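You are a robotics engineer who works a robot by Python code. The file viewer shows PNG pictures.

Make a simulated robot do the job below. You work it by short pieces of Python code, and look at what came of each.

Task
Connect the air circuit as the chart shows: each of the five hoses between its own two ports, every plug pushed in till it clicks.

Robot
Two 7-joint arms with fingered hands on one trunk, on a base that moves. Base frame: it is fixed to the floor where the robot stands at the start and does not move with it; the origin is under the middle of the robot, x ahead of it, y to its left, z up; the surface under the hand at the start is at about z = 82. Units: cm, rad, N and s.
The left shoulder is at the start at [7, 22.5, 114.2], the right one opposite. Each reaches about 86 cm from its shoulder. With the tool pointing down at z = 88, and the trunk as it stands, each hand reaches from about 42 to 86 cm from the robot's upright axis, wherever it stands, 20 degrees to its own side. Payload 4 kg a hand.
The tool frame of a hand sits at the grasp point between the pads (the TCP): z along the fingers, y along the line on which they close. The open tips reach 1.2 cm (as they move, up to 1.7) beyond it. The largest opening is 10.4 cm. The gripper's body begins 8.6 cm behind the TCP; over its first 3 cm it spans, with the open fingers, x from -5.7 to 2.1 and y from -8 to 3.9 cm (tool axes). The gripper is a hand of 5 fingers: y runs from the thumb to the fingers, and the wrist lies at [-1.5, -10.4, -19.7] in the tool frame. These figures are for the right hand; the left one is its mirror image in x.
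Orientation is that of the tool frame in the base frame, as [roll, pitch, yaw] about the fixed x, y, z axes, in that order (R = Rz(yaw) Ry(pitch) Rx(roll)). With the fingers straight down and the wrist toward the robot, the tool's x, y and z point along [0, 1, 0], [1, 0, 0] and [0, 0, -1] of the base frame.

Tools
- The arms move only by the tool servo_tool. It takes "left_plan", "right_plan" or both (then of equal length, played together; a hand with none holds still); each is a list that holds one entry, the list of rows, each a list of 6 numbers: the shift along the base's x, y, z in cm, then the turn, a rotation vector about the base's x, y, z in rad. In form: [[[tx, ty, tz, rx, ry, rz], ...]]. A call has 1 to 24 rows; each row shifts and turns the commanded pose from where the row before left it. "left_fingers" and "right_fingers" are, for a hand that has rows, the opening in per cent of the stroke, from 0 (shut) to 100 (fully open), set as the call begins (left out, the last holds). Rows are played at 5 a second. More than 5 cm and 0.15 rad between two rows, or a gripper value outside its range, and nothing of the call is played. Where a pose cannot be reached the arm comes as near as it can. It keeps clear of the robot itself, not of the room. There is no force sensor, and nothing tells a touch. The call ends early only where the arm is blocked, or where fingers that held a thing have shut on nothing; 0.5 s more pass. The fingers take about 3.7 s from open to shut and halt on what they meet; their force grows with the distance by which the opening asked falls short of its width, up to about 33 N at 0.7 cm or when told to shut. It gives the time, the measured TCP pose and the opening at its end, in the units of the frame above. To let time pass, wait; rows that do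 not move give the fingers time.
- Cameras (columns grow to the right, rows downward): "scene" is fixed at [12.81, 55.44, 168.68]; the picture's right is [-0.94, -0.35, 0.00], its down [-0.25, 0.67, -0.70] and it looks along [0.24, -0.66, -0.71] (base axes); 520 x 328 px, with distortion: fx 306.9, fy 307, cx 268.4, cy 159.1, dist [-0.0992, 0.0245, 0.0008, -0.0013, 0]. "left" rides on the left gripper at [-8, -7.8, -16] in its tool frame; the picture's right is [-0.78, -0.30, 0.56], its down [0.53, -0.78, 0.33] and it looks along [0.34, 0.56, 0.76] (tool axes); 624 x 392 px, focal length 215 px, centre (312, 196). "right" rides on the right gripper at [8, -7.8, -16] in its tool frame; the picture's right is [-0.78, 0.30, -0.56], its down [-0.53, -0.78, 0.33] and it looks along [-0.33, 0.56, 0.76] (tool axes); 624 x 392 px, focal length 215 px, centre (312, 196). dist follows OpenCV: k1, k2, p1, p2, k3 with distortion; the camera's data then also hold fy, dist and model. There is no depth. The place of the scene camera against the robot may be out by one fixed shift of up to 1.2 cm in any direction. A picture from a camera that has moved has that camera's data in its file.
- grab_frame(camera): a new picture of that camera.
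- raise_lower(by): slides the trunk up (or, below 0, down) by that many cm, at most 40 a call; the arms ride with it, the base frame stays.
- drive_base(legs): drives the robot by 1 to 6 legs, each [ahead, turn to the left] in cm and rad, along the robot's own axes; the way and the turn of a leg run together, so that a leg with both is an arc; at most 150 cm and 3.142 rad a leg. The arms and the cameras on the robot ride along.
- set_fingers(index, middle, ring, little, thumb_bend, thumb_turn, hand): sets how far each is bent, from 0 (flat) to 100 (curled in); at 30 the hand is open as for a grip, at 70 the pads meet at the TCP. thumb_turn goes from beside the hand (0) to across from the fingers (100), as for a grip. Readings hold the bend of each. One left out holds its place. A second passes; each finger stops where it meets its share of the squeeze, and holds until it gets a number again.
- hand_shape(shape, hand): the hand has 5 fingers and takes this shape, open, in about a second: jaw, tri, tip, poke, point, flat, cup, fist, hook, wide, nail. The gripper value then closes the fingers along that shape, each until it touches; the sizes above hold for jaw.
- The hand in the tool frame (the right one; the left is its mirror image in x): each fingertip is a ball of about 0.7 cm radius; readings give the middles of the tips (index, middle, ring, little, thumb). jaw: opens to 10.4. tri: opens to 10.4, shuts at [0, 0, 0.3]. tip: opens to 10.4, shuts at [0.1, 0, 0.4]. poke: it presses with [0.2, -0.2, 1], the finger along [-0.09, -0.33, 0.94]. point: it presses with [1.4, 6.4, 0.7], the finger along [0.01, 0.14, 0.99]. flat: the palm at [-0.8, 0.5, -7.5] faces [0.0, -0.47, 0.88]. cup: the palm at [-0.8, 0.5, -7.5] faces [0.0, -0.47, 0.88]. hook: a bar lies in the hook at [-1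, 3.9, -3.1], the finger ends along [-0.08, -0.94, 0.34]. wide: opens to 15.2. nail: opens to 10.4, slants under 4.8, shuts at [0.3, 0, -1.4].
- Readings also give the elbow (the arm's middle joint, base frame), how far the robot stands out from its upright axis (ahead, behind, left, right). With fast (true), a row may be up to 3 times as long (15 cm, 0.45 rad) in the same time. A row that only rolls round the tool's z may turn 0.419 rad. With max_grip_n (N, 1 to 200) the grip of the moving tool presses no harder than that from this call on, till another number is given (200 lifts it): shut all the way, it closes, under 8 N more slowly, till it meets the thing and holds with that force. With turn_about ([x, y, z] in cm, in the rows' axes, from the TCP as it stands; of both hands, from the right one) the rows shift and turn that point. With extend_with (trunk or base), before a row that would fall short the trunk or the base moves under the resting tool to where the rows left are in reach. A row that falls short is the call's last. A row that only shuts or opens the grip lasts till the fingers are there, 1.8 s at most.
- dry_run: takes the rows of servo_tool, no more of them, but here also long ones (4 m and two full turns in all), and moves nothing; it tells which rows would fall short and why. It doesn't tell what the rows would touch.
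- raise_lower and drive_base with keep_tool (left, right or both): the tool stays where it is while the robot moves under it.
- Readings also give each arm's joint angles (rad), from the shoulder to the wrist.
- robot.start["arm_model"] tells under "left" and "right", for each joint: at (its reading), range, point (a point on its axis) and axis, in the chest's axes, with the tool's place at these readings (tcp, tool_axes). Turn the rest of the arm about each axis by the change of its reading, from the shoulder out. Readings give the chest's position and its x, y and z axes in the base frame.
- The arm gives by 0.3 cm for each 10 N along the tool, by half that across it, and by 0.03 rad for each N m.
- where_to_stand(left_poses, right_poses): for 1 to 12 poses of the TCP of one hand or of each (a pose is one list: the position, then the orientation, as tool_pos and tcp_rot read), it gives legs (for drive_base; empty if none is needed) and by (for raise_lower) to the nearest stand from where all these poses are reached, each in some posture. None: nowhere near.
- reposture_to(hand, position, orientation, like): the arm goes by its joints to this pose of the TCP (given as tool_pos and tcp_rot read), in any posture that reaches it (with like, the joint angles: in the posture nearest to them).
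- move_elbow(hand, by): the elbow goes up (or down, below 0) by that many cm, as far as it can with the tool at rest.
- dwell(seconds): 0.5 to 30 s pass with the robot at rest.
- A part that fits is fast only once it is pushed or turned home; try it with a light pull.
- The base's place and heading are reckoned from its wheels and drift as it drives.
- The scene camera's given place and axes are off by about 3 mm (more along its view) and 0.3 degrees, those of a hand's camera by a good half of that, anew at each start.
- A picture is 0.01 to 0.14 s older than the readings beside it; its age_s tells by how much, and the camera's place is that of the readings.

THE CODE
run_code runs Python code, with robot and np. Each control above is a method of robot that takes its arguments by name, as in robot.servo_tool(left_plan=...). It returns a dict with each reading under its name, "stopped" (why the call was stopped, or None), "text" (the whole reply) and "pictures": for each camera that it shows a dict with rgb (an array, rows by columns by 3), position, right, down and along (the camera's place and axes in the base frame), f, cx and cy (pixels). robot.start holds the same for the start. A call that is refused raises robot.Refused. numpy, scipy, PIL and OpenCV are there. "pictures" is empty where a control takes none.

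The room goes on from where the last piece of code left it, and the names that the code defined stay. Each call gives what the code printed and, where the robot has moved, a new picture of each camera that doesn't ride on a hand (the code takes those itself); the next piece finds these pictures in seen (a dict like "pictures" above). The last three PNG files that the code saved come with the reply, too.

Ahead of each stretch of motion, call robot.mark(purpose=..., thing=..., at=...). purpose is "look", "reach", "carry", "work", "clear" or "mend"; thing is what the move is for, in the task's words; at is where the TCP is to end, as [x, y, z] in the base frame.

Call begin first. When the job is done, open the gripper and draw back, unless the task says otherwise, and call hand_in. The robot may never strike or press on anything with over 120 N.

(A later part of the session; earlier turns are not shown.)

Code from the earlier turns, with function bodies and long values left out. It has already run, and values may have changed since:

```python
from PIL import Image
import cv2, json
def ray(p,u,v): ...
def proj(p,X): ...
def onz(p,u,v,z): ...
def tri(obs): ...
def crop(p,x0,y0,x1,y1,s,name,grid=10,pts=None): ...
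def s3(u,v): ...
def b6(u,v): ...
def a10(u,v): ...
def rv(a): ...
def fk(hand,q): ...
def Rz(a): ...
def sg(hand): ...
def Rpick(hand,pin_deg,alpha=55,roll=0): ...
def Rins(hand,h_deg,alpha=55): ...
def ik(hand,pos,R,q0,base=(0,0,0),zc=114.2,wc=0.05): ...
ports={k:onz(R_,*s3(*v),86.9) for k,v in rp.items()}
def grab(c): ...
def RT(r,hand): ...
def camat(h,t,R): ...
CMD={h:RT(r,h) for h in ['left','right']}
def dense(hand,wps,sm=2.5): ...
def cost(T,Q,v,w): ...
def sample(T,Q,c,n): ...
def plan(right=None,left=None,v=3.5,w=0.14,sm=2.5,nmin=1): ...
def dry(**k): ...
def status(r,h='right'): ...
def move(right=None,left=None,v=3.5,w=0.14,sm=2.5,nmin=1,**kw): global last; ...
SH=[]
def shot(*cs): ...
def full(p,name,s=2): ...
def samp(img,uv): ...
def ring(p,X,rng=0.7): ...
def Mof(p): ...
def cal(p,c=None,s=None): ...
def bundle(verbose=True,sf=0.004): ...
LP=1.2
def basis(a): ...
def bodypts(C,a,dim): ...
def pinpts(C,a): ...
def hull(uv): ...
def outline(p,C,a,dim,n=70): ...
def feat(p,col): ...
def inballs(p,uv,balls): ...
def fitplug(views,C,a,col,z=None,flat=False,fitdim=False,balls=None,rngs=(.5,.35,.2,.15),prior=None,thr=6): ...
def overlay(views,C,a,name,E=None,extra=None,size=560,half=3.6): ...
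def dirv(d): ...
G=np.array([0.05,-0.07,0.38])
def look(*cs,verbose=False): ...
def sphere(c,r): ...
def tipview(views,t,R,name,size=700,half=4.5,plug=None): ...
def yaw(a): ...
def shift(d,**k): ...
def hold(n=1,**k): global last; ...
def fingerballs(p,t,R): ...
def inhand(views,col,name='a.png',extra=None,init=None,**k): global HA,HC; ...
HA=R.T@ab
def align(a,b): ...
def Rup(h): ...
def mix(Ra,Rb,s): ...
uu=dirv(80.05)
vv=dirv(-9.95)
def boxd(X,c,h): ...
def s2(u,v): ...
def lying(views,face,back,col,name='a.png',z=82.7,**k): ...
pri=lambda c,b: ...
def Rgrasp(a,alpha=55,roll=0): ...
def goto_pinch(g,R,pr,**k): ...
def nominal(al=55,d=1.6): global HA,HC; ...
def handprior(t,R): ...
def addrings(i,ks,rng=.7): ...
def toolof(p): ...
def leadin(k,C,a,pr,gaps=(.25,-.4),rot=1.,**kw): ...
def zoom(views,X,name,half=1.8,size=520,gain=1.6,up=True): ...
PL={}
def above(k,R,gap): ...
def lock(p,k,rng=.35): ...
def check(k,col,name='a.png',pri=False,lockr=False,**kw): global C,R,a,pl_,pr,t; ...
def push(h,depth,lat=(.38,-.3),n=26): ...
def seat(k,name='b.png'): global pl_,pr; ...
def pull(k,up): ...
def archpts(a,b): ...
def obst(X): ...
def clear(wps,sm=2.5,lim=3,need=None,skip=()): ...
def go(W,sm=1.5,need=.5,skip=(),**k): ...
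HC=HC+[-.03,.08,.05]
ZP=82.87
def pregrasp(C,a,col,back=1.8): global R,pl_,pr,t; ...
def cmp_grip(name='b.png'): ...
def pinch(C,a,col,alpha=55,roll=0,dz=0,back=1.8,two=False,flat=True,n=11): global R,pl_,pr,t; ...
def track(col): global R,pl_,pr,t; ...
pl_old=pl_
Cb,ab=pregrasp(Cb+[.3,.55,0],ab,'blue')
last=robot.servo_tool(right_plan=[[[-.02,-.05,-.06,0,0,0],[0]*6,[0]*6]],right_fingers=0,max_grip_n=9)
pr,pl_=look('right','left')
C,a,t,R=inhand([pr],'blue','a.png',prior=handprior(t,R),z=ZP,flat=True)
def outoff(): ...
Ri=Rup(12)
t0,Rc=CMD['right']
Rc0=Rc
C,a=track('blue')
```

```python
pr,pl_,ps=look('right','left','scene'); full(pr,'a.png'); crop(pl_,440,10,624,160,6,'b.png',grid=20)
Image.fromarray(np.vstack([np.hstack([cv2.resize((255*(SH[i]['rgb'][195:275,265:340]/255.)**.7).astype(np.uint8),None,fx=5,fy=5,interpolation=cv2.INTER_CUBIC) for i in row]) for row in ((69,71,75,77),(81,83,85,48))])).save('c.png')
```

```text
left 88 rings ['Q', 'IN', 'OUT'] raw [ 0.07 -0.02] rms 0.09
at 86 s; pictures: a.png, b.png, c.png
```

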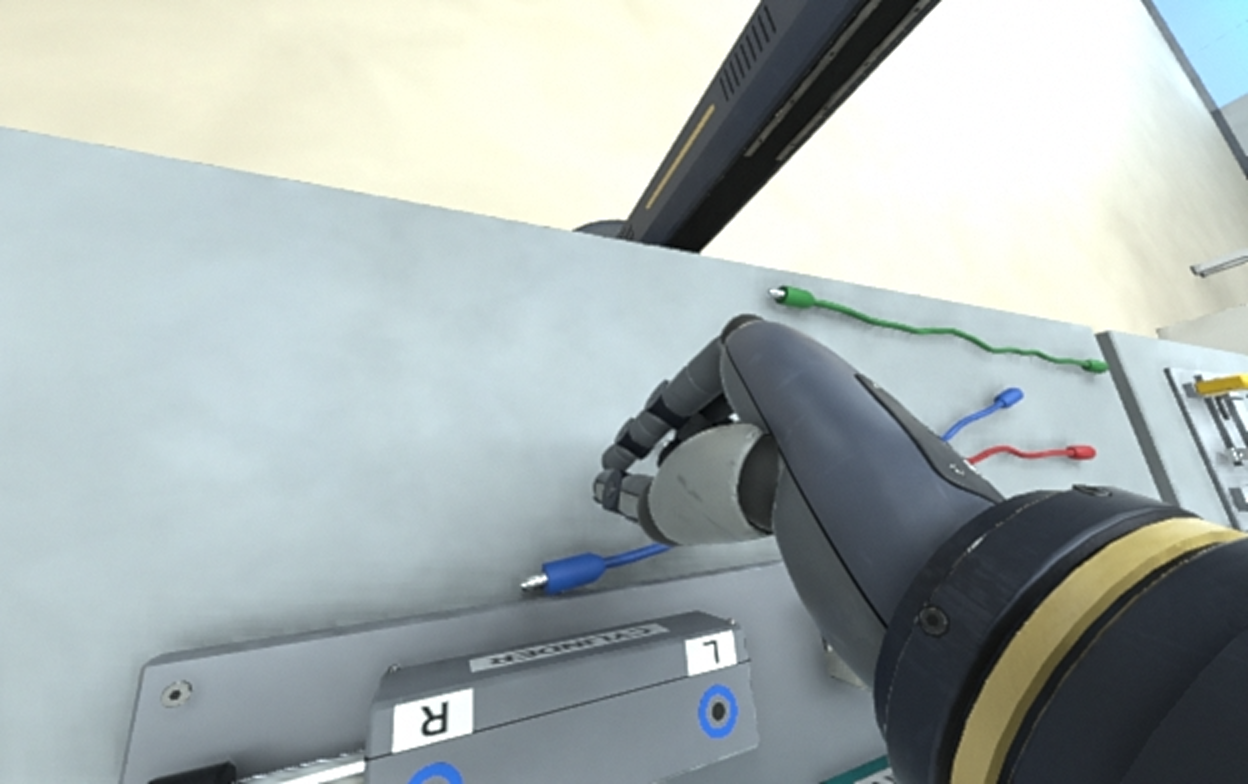

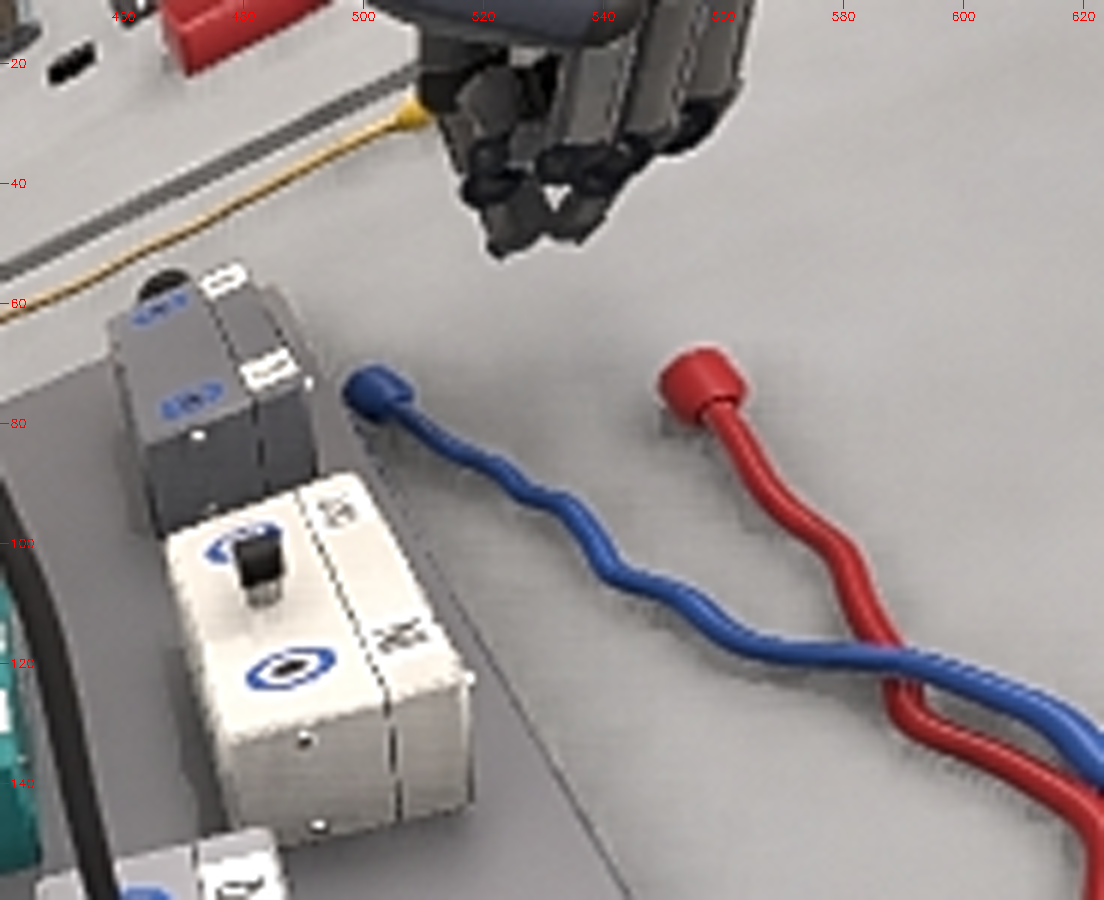

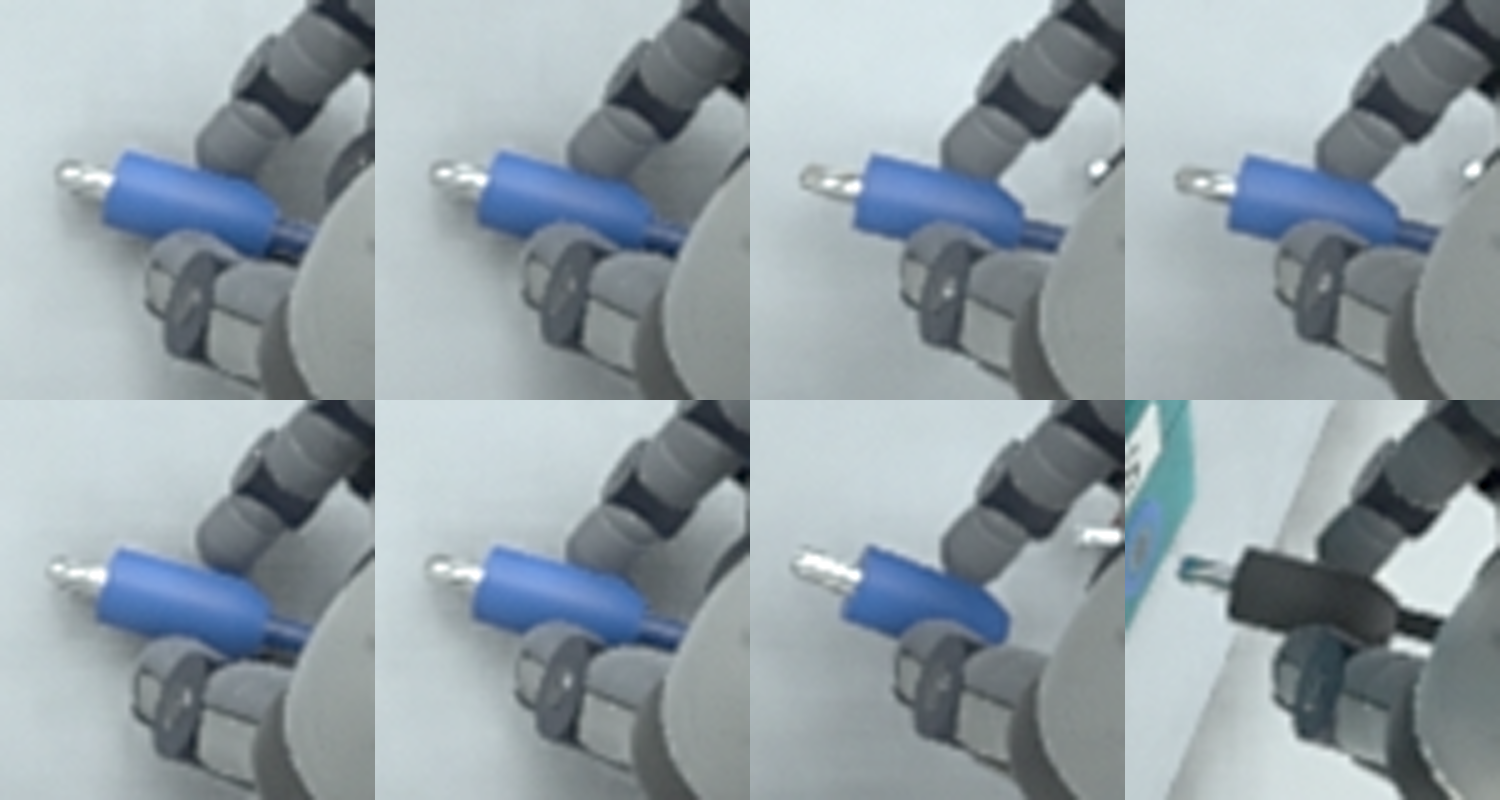

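```python
pr=lock(pr,'L')
A=onz(pr,*s2(545,578),ZP);B=onz(pr,*s2(606,562),ZP)
Cb,ab,E=fitplug([pr,pl_],A,A-B,'blue'); overlay([pr,pl_],Cb,ab,'a.png',E)
def bf(X): d=np.array(X)-ports['L']; return np.array([d@vv,d@uu,X[2]]).round(2)
def wf(v_,u_,z): return np.r_[(ports['L']+v_*vv+u_*uu)[:2],z]
print('plug',bf(Cb+LP*ab),bf(Cb),bf(Cb-2.35*ab),'hose',bf(onz(pr,*s2(668,547),82.5)))
print('board edge',[bf(onz(pr,*s2(*q),83.05)) for q in [(150,660),(400,622),(700,573)]])
print('block top edge',[bf(onz(pr,*s2(*q),87.3)) for q in [(372,706),(742,628)]])
p64=cal(SH[64]); print('board edge',[bf(onz(p64,*s2(*q),83.05)) for q in [(0,333),(400,317),(722,305)]])
print(tri([(p64,*s2(722,305)),(cal(SH[3]),*s3(500,596)),(cal(SH[1]),*s3(1262,1107))]))
PL['blueL']=lying([pr,p64],s2(1017,395),s2(1000,403),'blue','b.png',z=ZP)
print(CMD['right'])
```

```text
lock right L score 80 shift [-0.09 -0.07 -0.08]
blue face [ 37.61 -44.68  82.85] axis [-0.058 -0.998 -0.015] yaw -93.3 n [52, 43] med 0.1 
plug [-5.4  -7.37 82.83] [-5.54 -6.17 82.85] [-5.81 -3.84 82.88] hose [-6.27  0.95 82.5 ]
board edge [array([ -4.68, -20.43,  83.05]), array([ -4.64, -12.53,  83.05]), array([-4.74,  2.52, 83.05])]
block top edge [array([ -3.  , -12.95,  87.3 ]), array([-2.87,  1.81, 87.3 ])]
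board edge [array([ -4.57, -12.67,  83.05]), array([-4.56, -0.12, 83.05]), array([-4.41, 39.28, 83.05])]
(array([46.532,  0.074, 83.003]), [array([ 0.1, -0.3]), array([0.2, 0. ]), array([-0.2, -0.6])])
blue face [34.94  3.39 82.87] axis [-0.145  0.989 -0.002] yaw 98.4 n [48, 0] med 0.1 
(array([ 33.51, -41.53,  87.24]), array([[-0.625, -0.78 ,  0.034],
       [-0.767,  0.606, -0.213],
       [ 0.145, -0.159, -0.976]]))
at 86 s; pictures: a.png, b.png
```

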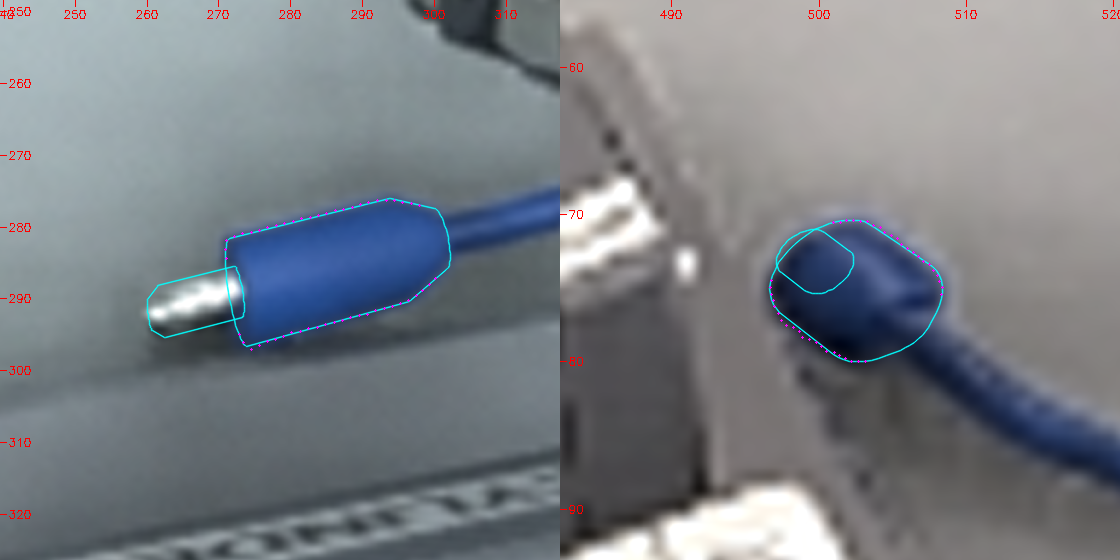

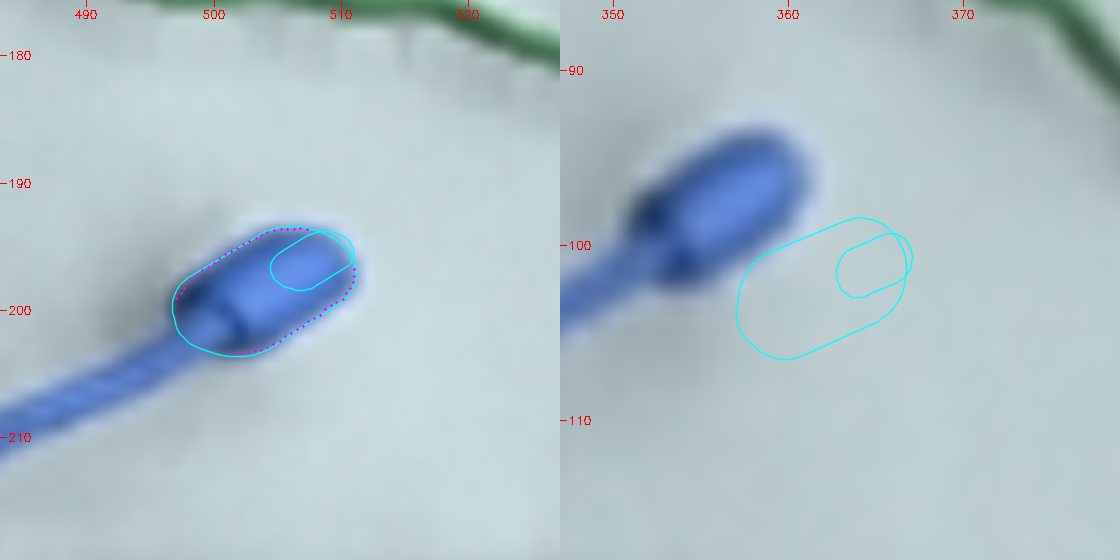

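```python
Rr=Rins('right',-10,50); t0,Rc=CMD['right']; OF=np.array([.08,.25,.1])
def rk(v_,z,u_=-4.7): return wf(v_,u_,z)-Rr@G-OF
W=[(rk(-7.5,88.5),mix(Rc,Rr,.8)),(rk(-4.6,86.2),Rr),(rk(-4.3,84.9),Rr)]
robot.mark(purpose='mend',thing='rake the blue plug off the board edge',at=rk(-9.3,83.8).tolist())
go(W,sm=.8,need=.2,skip=('cyl',),v=2.5)
pr,pl_=look('right','left'); t,R=toolof(pr); print(bf(t+R@G))
zoom([pr,pl_],wf(-4.6,-4.7,84.5),'a.png',4,700)
```

```text
clearance {'table': (2.1, 'tips', 0.97), 'cyl': (0.1, 'tips', 0.97)}
rows 12 every row is in reach
right fingertips at the last pose, as now bent (base frame): [[39.1, -43.0, 84.8], [35.7, -43.4, 88.8], [36.1, -43.7, 90.6], [36.3, -43.9, 91.9], [38.9, -44.1, 84.9]]
t=91.3 stop=None right pos [ 38.8  -43.69  85.  ] err [ 0.04 -0.12 -0.08] roterr [ 0.004 -0.001  0.002] w 0.0 q [-0.59, 0.602, 0.532, 1.822, 1.705, -0.949, -2.327] elbow [-6.29, -41.99, 101.87] chest 125.41 tips [0.19, 0.59, 0.41] [-0.07, -0.59, 0.16]
left 91 rings ['Q', 'IN'] raw [-0.05  0.12] rms 0.14
[-4.39 -4.8  84.73]
at 91 s; pictures: scene, a.png
```

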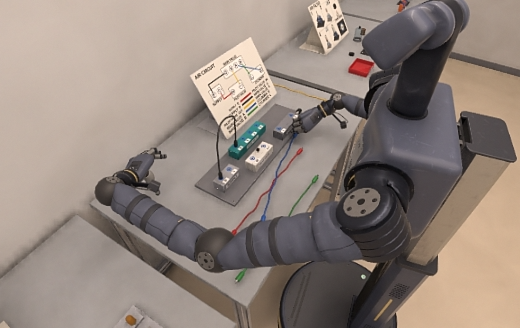

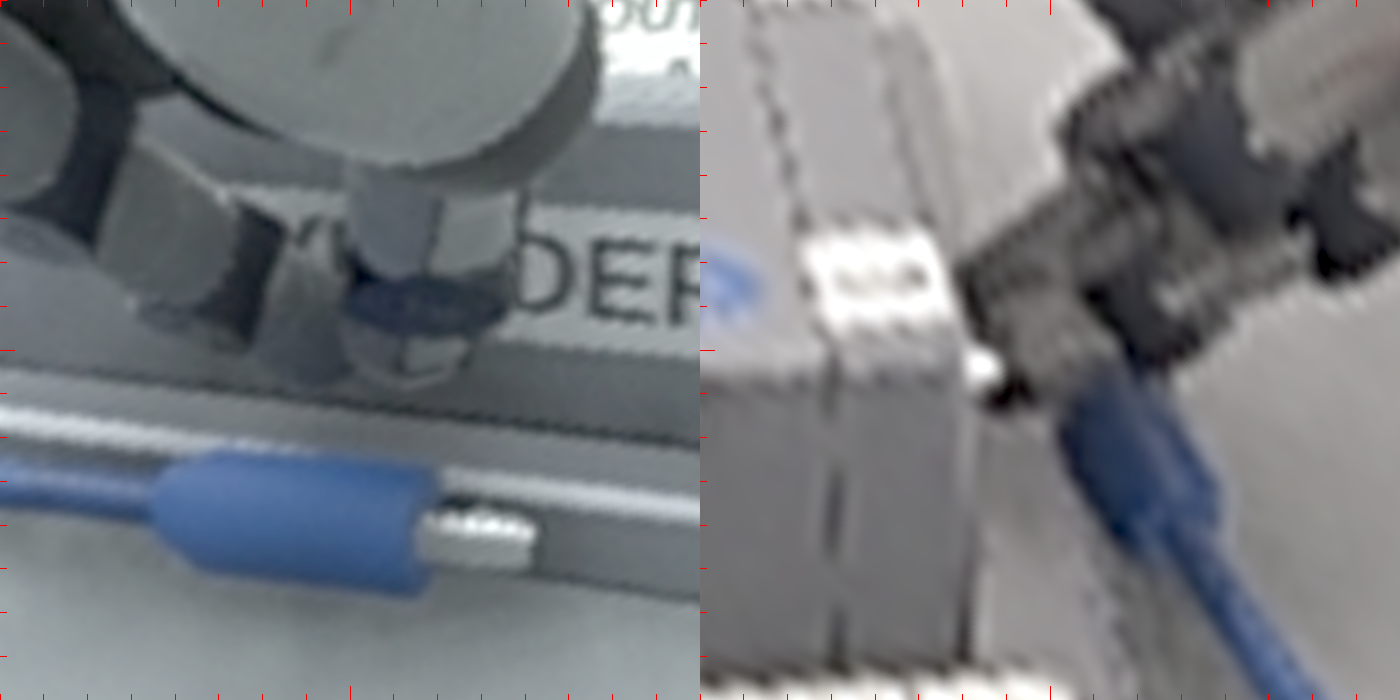

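```python
OF=t-CMD['right'][0]
def rk2(v_,z,al): R_=Rins('right',-10,al); return (wf(v_,-4.7,z)-R_@G-OF,R_)
move(right=[rk2(-4.15,84.3,50),rk2(-4.2,83.87,50),rk2(-5.4,83.8,48)],sm=.15,v=.4)
move(right=[rk2(-8.9,83.5,36),rk2(-8.7,85,33)],sm=.3,v=.8)
pr,pl_=look('right','left'); t,R=toolof(pr); print(bf(t+R@G))
zoom([pr,pl_],wf(-9.6,-4.7,83.5),'a.png',6,700); full(pr,'b.png')
```

```text
t=93.2 stop=None right pos [ 37.79 -43.18  84.28] err [-0.    0.12  0.12] roterr [ 0.004 -0.005 -0.002] w 0.04 q [-0.611, 0.595, 0.529, 1.833, 1.691, -0.949, -2.307] elbow [-6.94, -41.9, 102.48] chest 125.41 tips [0.19, 0.59, 0.41] [-0.02, -0.51, 0.14]
t=95.2 stop=None right pos [ 34.64 -42.84  85.42] err [ 0.02 -0.09  0.01] roterr [ 0.    -0.005 -0.001] w 0.02 q [-0.709, 0.749, 0.553, 1.915, 1.649, -1.033, -1.97] elbow [-6.68, -45.56, 106.45] chest 125.41 tips [0.3, 0.47, 0.45] [-0.07, -0.45, 0.27]
left 93 rings ['Q', 'IN', 'OUT'] raw [ 0.07 -0.1 ] rms 0.1
[-8.64 -4.72 85.18]
at 96 s; pictures: scene, a.png, b.png
```

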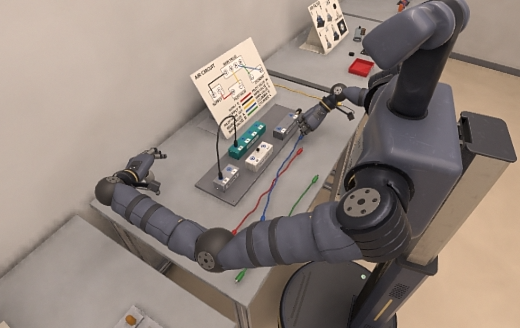

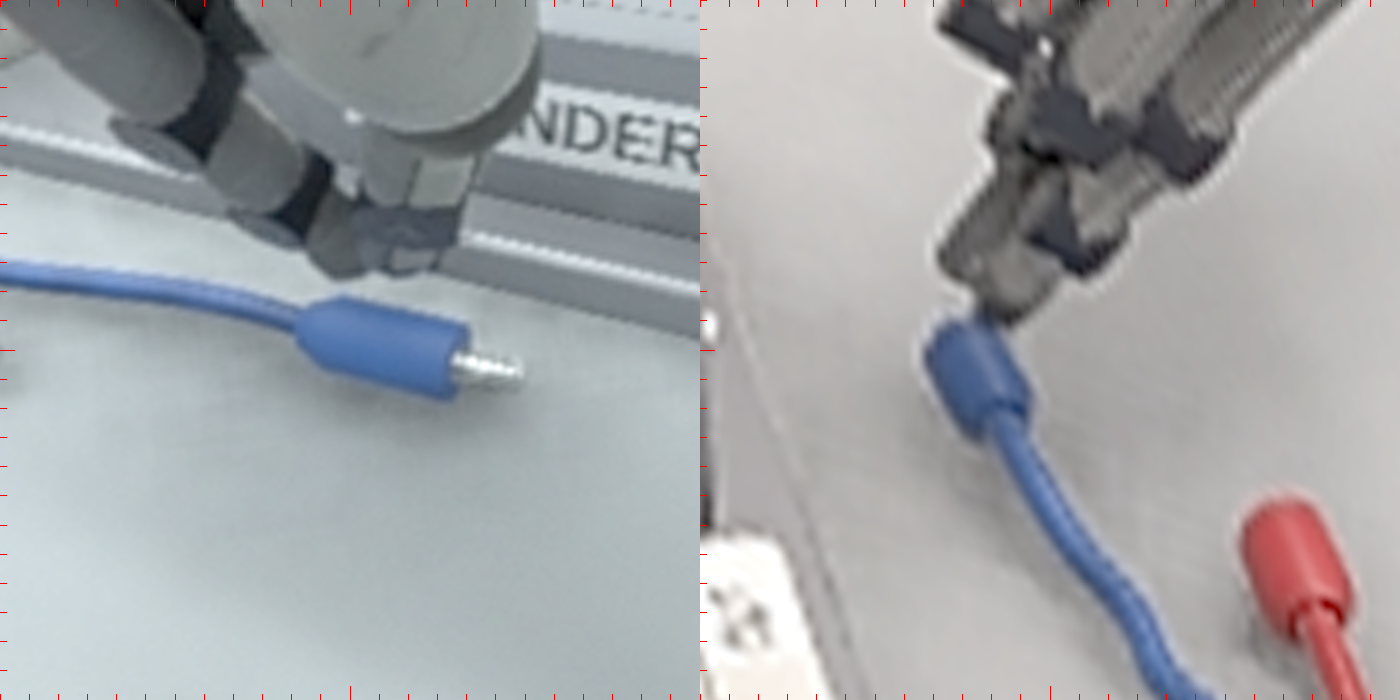

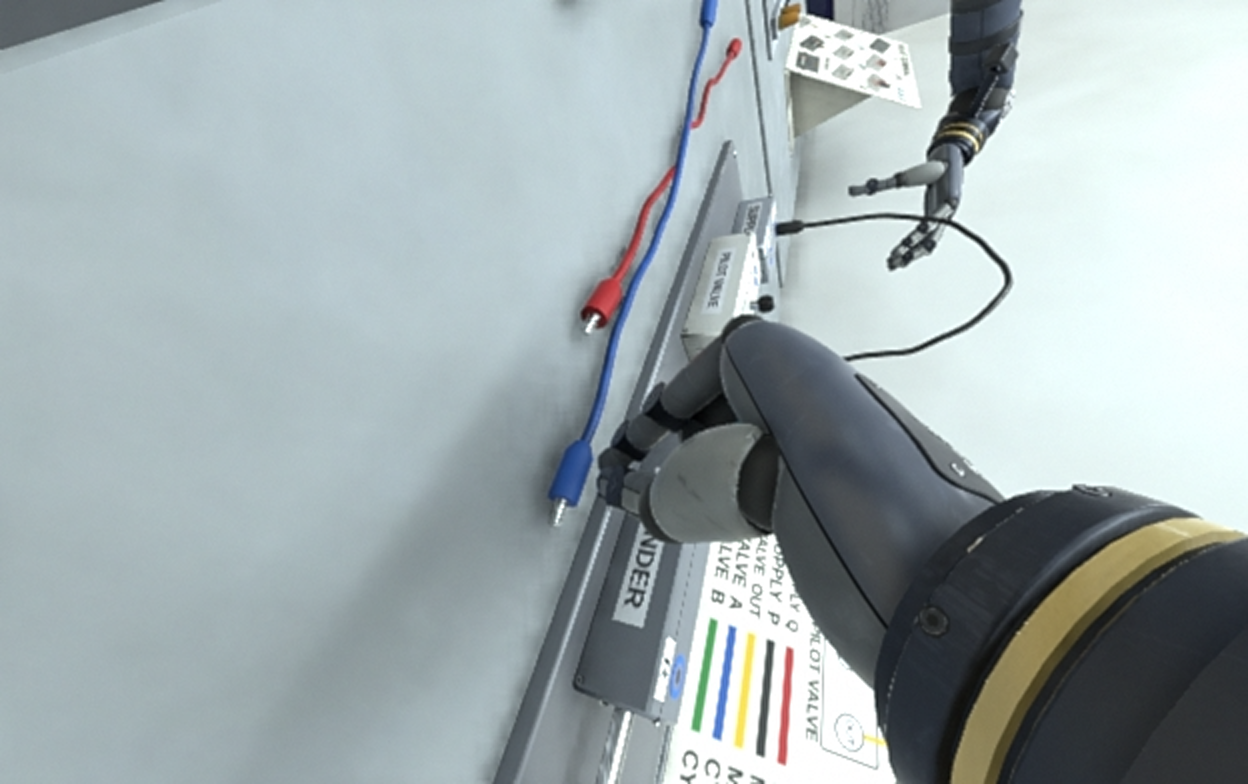

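```python
A=onz(pr,*s2(563,498),ZP);B=onz(pr,*s2(585,440),ZP)
Cb,ab,E=fitplug([pr,pl_],A,A-B,'blue'); print(bf(Cb),bf(Cb-1.7*ab))
PL['redR']=fitplug([pr,pl_],*PL['redR'],'red')[:2]
Rp=Rgrasp(dirv(yaw(ab)),68); t0,Rc=CMD['right']; g=Cb-1.7*ab
robot.mark(purpose='mend',thing='dropped blue hose plug',at=g.tolist())
go([(t0+[0,0,3],mix(Rc,Rp,.2)),(g+[0,0,7.5],Rp)])
last=robot.hand_shape(shape='nail',hand='right'); status(last); print(last['right_fingertips'])
move(right=[(g+[0,0,5.6],Rp)],v=.2,right_fingers=26); print(last['right_fingertips'],last['right_bend'])
pr,pl_=look('right','left'); t,R=toolof(pr); print(bf(t))
tipview([pr,pl_],t,R,'a.png',half=6); zoom([pl_],t+[0,0,.5],'b.png',6,1000,gain=1.8)
```

```text
blue face [ 34.84 -44.19  82.95] axis [-0.135 -0.991  0.012] yaw -97.7 n [52, 42] med 0.1 
[-8.35 -6.17 82.95] [-8.42 -4.48 82.93]
red face [ 32.81 -35.11  82.97] axis [-0.25  -0.968 -0.024] yaw -104.5 n [50, 41] med 0.1 
clearance {'table': (2.4, 'tips', 0.0)}
rows 15 every row is in reach
right fingertips at the last pose, as now bent (base frame): [[34.4, -42.6, 90.1], [35.8, -39.5, 95.5], [36.2, -37.8, 95.5], [36.5, -36.5, 95.5], [35.6, -42.5, 90.1]]
t=99.1 stop=None right pos [ 35.   -42.47  90.5 ] err [-0.07  0.04  0.07] roterr [ 0.003  0.    -0.003] w 0.02 q [1.014, 1.105, -1.374, 1.714, 1.501, -2.011, -2.231] elbow [21.09, -51.17, 116.91] chest 125.39 tips [0.22, 0.6, 0.42] [-0.07, -0.51, 0.25]
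t=100.0 stop=None right pos [ 34.99 -42.45  90.49] err [-0.08  0.06  0.06] roterr [ 0.005 -0.    -0.004] w 9.72 q [1.012, 1.105, -1.372, 1.714, 1.503, -2.009, -2.231] elbow [21.09, -51.17, 116.91] chest 125.39 tips [0.06, 5.73, 0.28] [0.02, -5.82, 0.23]
[[0.06, 5.73, 0.28], [-0.9, -0.45, -4.86], [-2.44, -0.55, -5.79], [-3.74, -0.88, -6.25], [0.02, -5.82, 0.23]]
t=104.2 stop=None right pos [ 34.98 -42.48  88.62] err [-0.09  0.03  0.09] roterr [ 0.003  0.    -0.001] w 2.81 q [1.157, 1.089, -1.616, 1.679, 1.548, -1.888, -2.239] elbow [22.51, -50.86, 118.5] chest 125.46 tips [0.16, 2.12, -1.31] [0.28, -2.15, -1.53]
[[0.16, 2.12, -1.31], [-0.91, -0.36, -4.69], [-2.56, -0.67, -5.53], [-3.56, -0.86, -6.22], [0.28, -2.15, -1.53]] [71.0, 93.0, 95.0, 96.0, 50.0, 100.0]
right 94 rings ['L', 'R'] raw [-0.14 -0.66] rms 0.15
left 95 rings ['Q', 'IN'] raw [0.06 0.01] rms 0.07
[-8.44 -4.38 88.58]
at 104 s; pictures: scene, a.png, b.png
```

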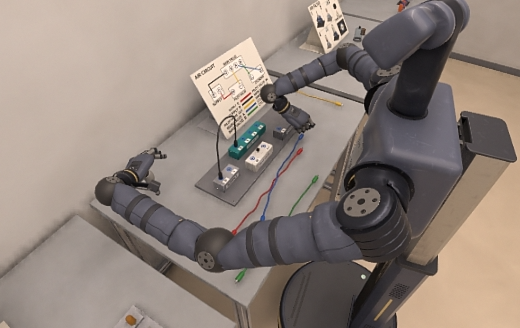

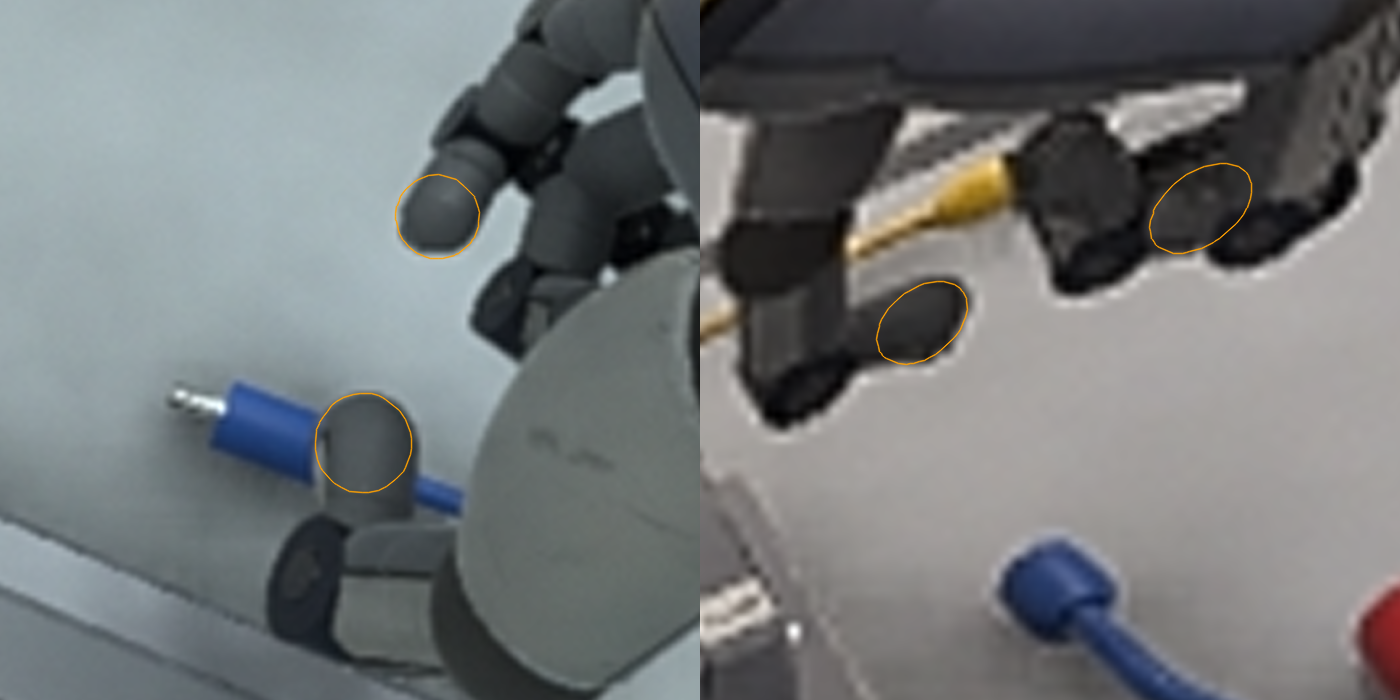

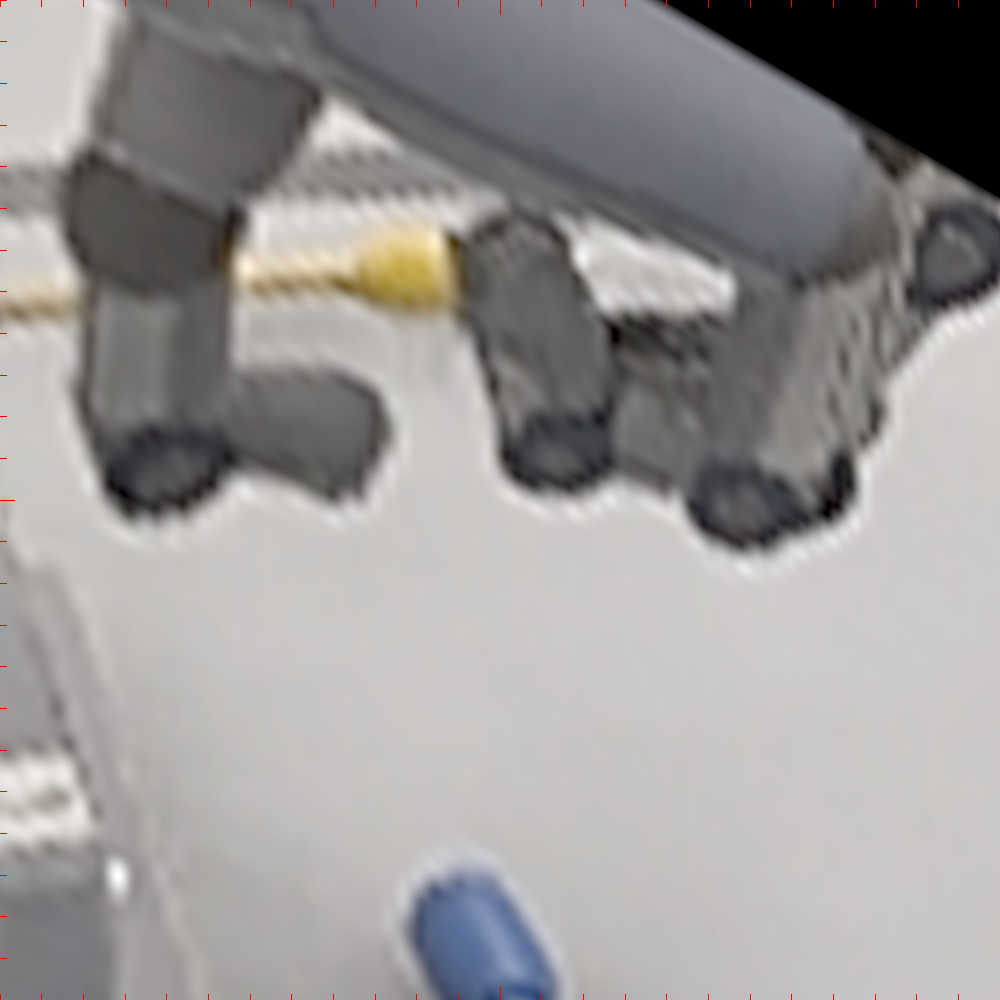

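```python
ab=dirv(yaw(ab)); Cb[2]=ZP
Rp=Rgrasp(ab,55); g=Cb-1.5*ab; tg=g-Rp@G; OFF=t-CMD['right'][0]; print(OFF)
go([(tg+[0,0,6.5],Rp)],need=.3)
last=robot.hand_shape(shape='tip',hand='right')
W=[(tg+[0,0,5.6],Rp)]
clear([(tg+[0,0,.1],Rp)])
rows=[[0,0,-.08,0,0,0]]*8+[[-OFF[0]/7,-OFF[1]/7,-(6.5-.64-1.9+OFF[2])/7,0,0,0]]*7
last=robot.servo_tool(right_plan=[rows],right_fingers=21,max_grip_n=9); CMD['right']=(CMD['right'][0]+np.array(rows)[:,:3].sum(0),Rp); status(last)
Cb,ab=pregrasp(Cb,ab,'blue',1.5)
```

```text
[-0.004  0.093  0.043]
clearance {'cyl': (2.9, 'tips', 0.0)}
rows 2 every row is in reach
right fingertips at the last pose, as now bent (base frame): [[33.0, -41.5, 90.9], [35.9, -39.0, 93.0], [36.4, -37.3, 92.8], [36.8, -36.1, 92.7], [37.2, -42.1, 91.1]]
t=105.1 stop=None right pos [ 35.09 -42.29  89.72] err [0.08 0.15 0.07] roterr [ 0.001 -0.005 -0.003] w 2.81 q [1.251, 0.993, -1.773, 1.679, 1.525, -1.96, -2.039] elbow [25.74, -49.14, 118.5] chest 125.45 tips [0.16, 2.12, -1.31] [0.34, -2.24, -1.5]
clearance {'table': (0.2, 'tips', 0.89), 'cyl': (0.3, 'thumb', 0.89)}
t=110.8 stop=None right pos [ 35.09 -42.44  85.  ] err [ 0.08  0.09 -0.01] roterr [ 0.003 -0.001 -0.003] w 2.07 q [1.312, 0.909, -2.004, 1.576, 1.567, -1.775, -2.07] elbow [27.7, -47.75, 118.91] chest 125.43 tips [0.06, 1.8, 0.42] [0.06, -1.87, 0.38]
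left 97 rings ['Q', 'IN'] raw [-0.02  0.09] rms 0.13
blue face [ 35.08 -44.29  82.87] axis [-0.127 -0.992 -0.   ] yaw -97.3 n [31] med 0.03 
pinch [ 35.202 -42.715  84.817] goal [ 35.274 -42.804  82.87 ]
at 111 s; pictures: scene, a.png
```

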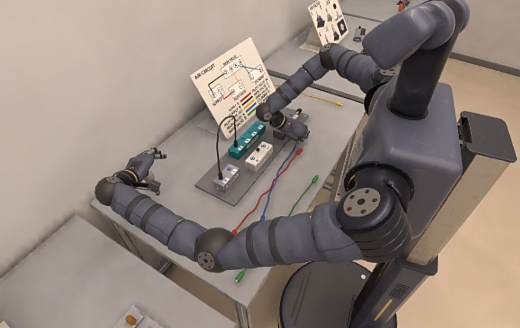

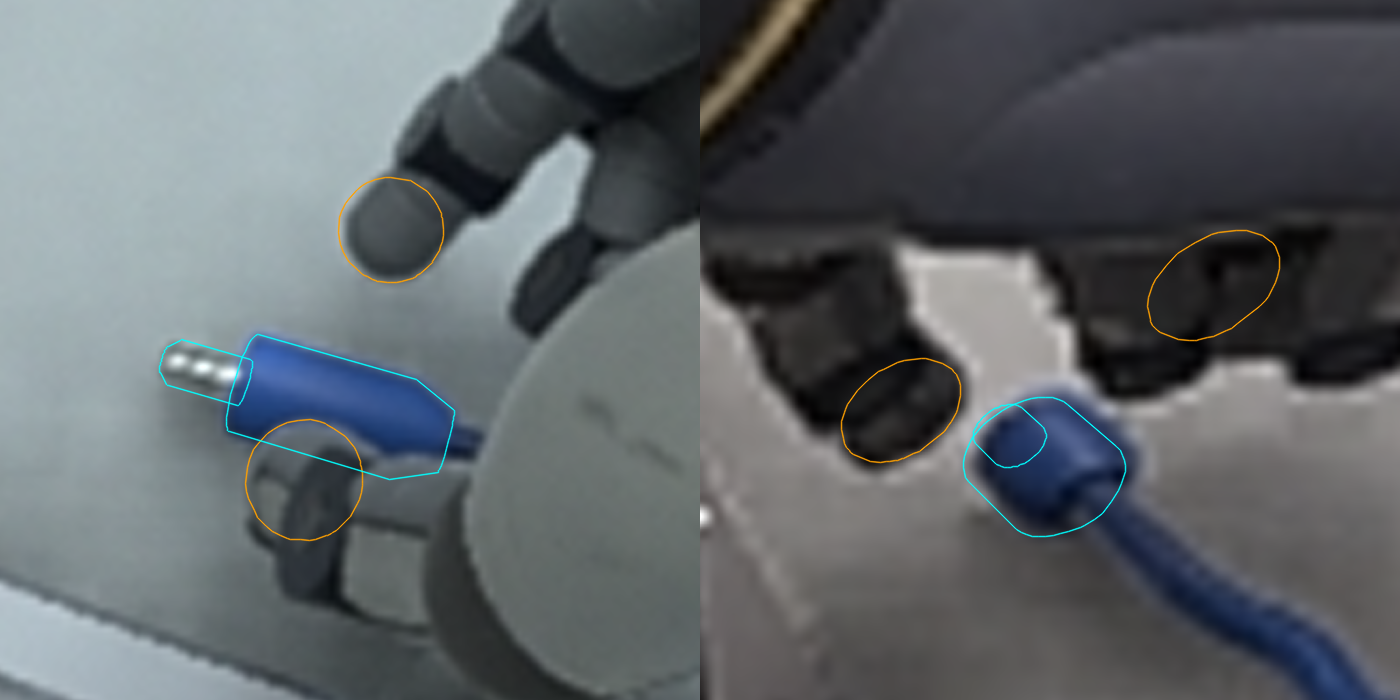

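```python
REG={'index':(306,212,322,226),'thumb':(293,243,312,264)}
def fshift(p,q):
    out={}
    for n,(x0,y0,x1,y1) in {'index':(306,206,326,224),'thumb':(293,243,318,264)}.items():
        f=lambda z:cv2.resize(z['rgb'].mean(2).astype(np.float32),None,fx=8,fy=8,interpolation=cv2.INTER_CUBIC)
        A=f(p)[y0*8:y1*8,x0*8:x1*8];B=f(q)[(y0-8)*8:(y1+8)*8,(x0-8)*8:(x1+8)*8]
        m=cv2.matchTemplate(B,A,cv2.TM_CCOEFF_NORMED); j,i=np.unravel_index(m.argmax(),m.shape); out[n]=(float(i/8-8),float(j/8-8),round(float(m.max()),2))
    return out
p_free=pr
fitplug([pr,pl_],Cb,ab,'blue',balls=[fingerballs(pr,t,R),[]])
g=Cb-1.5*ab+[-.05,0,.08]; goto_pinch(g,Rgrasp(ab,55),pr,v=.7)
pr,pl_=look('right','left'); t,R=toolof(pr); print(t+R@G,fshift(p_free,pr))
C,a,E=fitplug([pr],Cb,ab,'blue',z=ZP,flat=True,balls=[fingerballs(pr,t,R)])
fitplug([pr,p_free],Cb,ab,'blue',flat=True,balls=[fingerballs(pr,t,R),fingerballs(p_free,*toolof(p_free))])
tipview([pr,pl_],t,R,'a.png',plug=(C,a))
```

```text
blue face [ 35.01 -44.22  82.81] axis [-0.207 -0.966 -0.154] yaw -102.1 n [31, 53] med 0.33 
t=111.7 stop=None right pos [ 35.05 -42.38  83.25] err [0.02 0.24 0.11] roterr [ 0.    -0.001 -0.003] w 2.07 q [1.272, 0.876, -2.007, 1.527, 1.553, -1.749, -2.087] elbow [28.23, -46.53, 118.06] chest 125.44 tips [0.06, 1.8, 0.42] [0.11, -1.94, 0.3]
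left 99 rings ['Q', 'IN'] raw [ 0.08 -0.1 ] rms 0.02
[ 35.072 -42.575  83.172] {'index': (0.375, 0.125, 0.91), 'thumb': (-0.25, -0.375, 0.68)}
blue face [ 34.9  -44.12  82.87] axis [-0.112 -0.994 -0.   ] yaw -96.4 n [47] med 0.11 
blue face [ 37.03 -43.32  87.25] axis [-0.141 -0.99   0.   ] yaw -98.1 n [27, 19] med 0.06
at 112 s; pictures: scene, a.png
```

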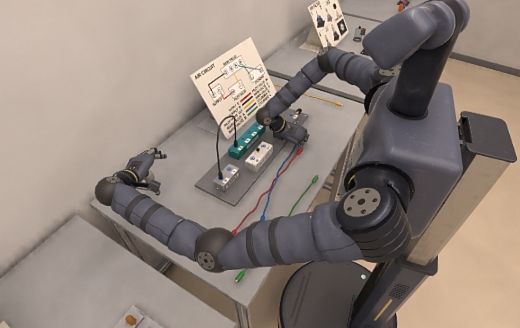

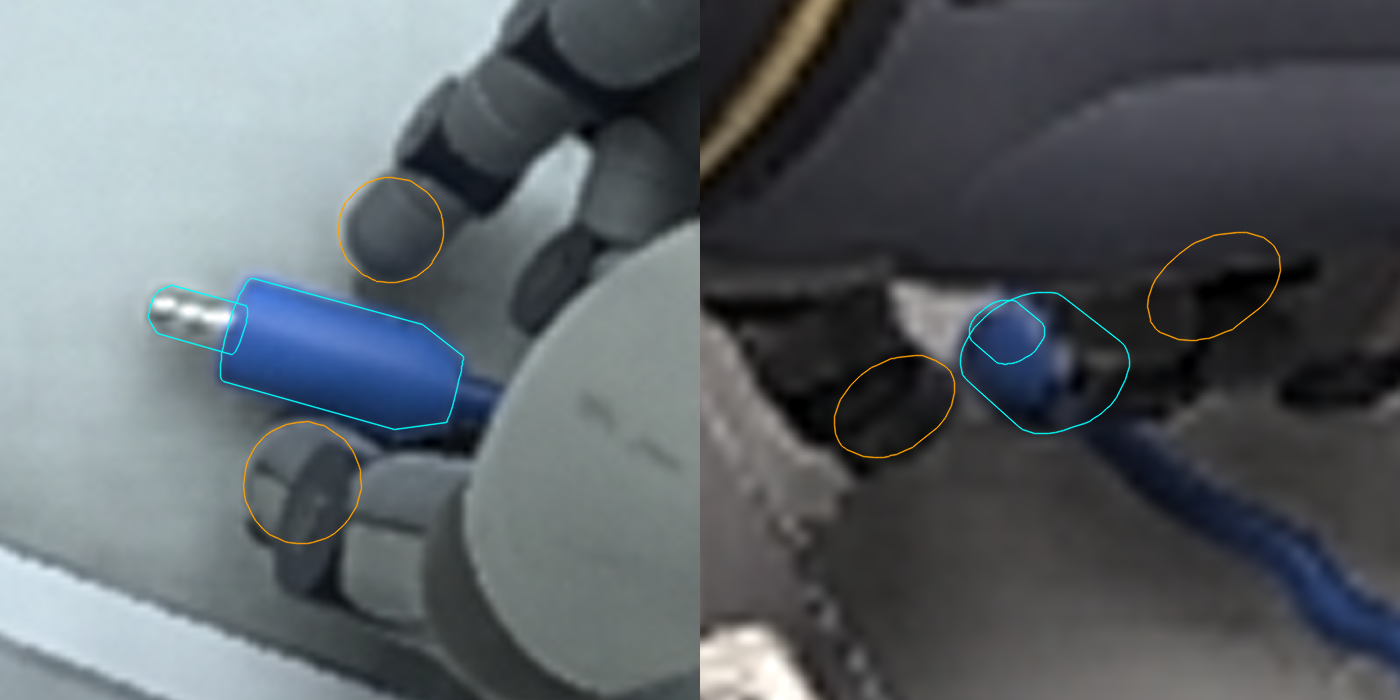

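```python
m0=proj(pr,C-1.2*a); p_a=pr; pl_a=pl_
shift([-.04,0,-.22],v=.2)
pr,pl_=look('right','left'); t,R=toolof(pr); print(t+R@G,fshift(p_a,pr))
C,a,E=fitplug([pr],C,a,'blue',z=ZP,flat=True,balls=[fingerballs(pr,t,R)]); print(proj(pr,C-1.2*a)-m0)
tipview([pr,pl_],t,R,'a.png',plug=(C,a)); zoom([pl_a,pl_],g,'b.png',3.5,700,gain=2.2)
```

```text
t=112.6 stop=None right pos [ 34.9  -42.48  83.2 ] err [-0.09  0.14  0.28] roterr [-0.001 -0.004 -0.005] w 2.23 q [1.272, 0.878, -2.007, 1.529, 1.552, -1.749, -2.086] elbow [28.17, -46.77, 117.98] chest 125.44 tips [0.01, 1.74, 0.42] [0.07, -1.87, 0.26]
left 101 rings ['Q', 'IN'] raw [ 0.16 -0.02] rms 0.11
[ 35.05  -42.649  83.012] {'index': (0.25, 0.375, 0.99), 'thumb': (0.0, 0.375, 0.97)}
blue face [ 34.97 -44.22  82.87] axis [-0.107 -0.994  0.   ] yaw -96.2 n [39] med 0.07 
[-0.463  0.09 ]
at 113 s; pictures: scene, a.png, b.png
```

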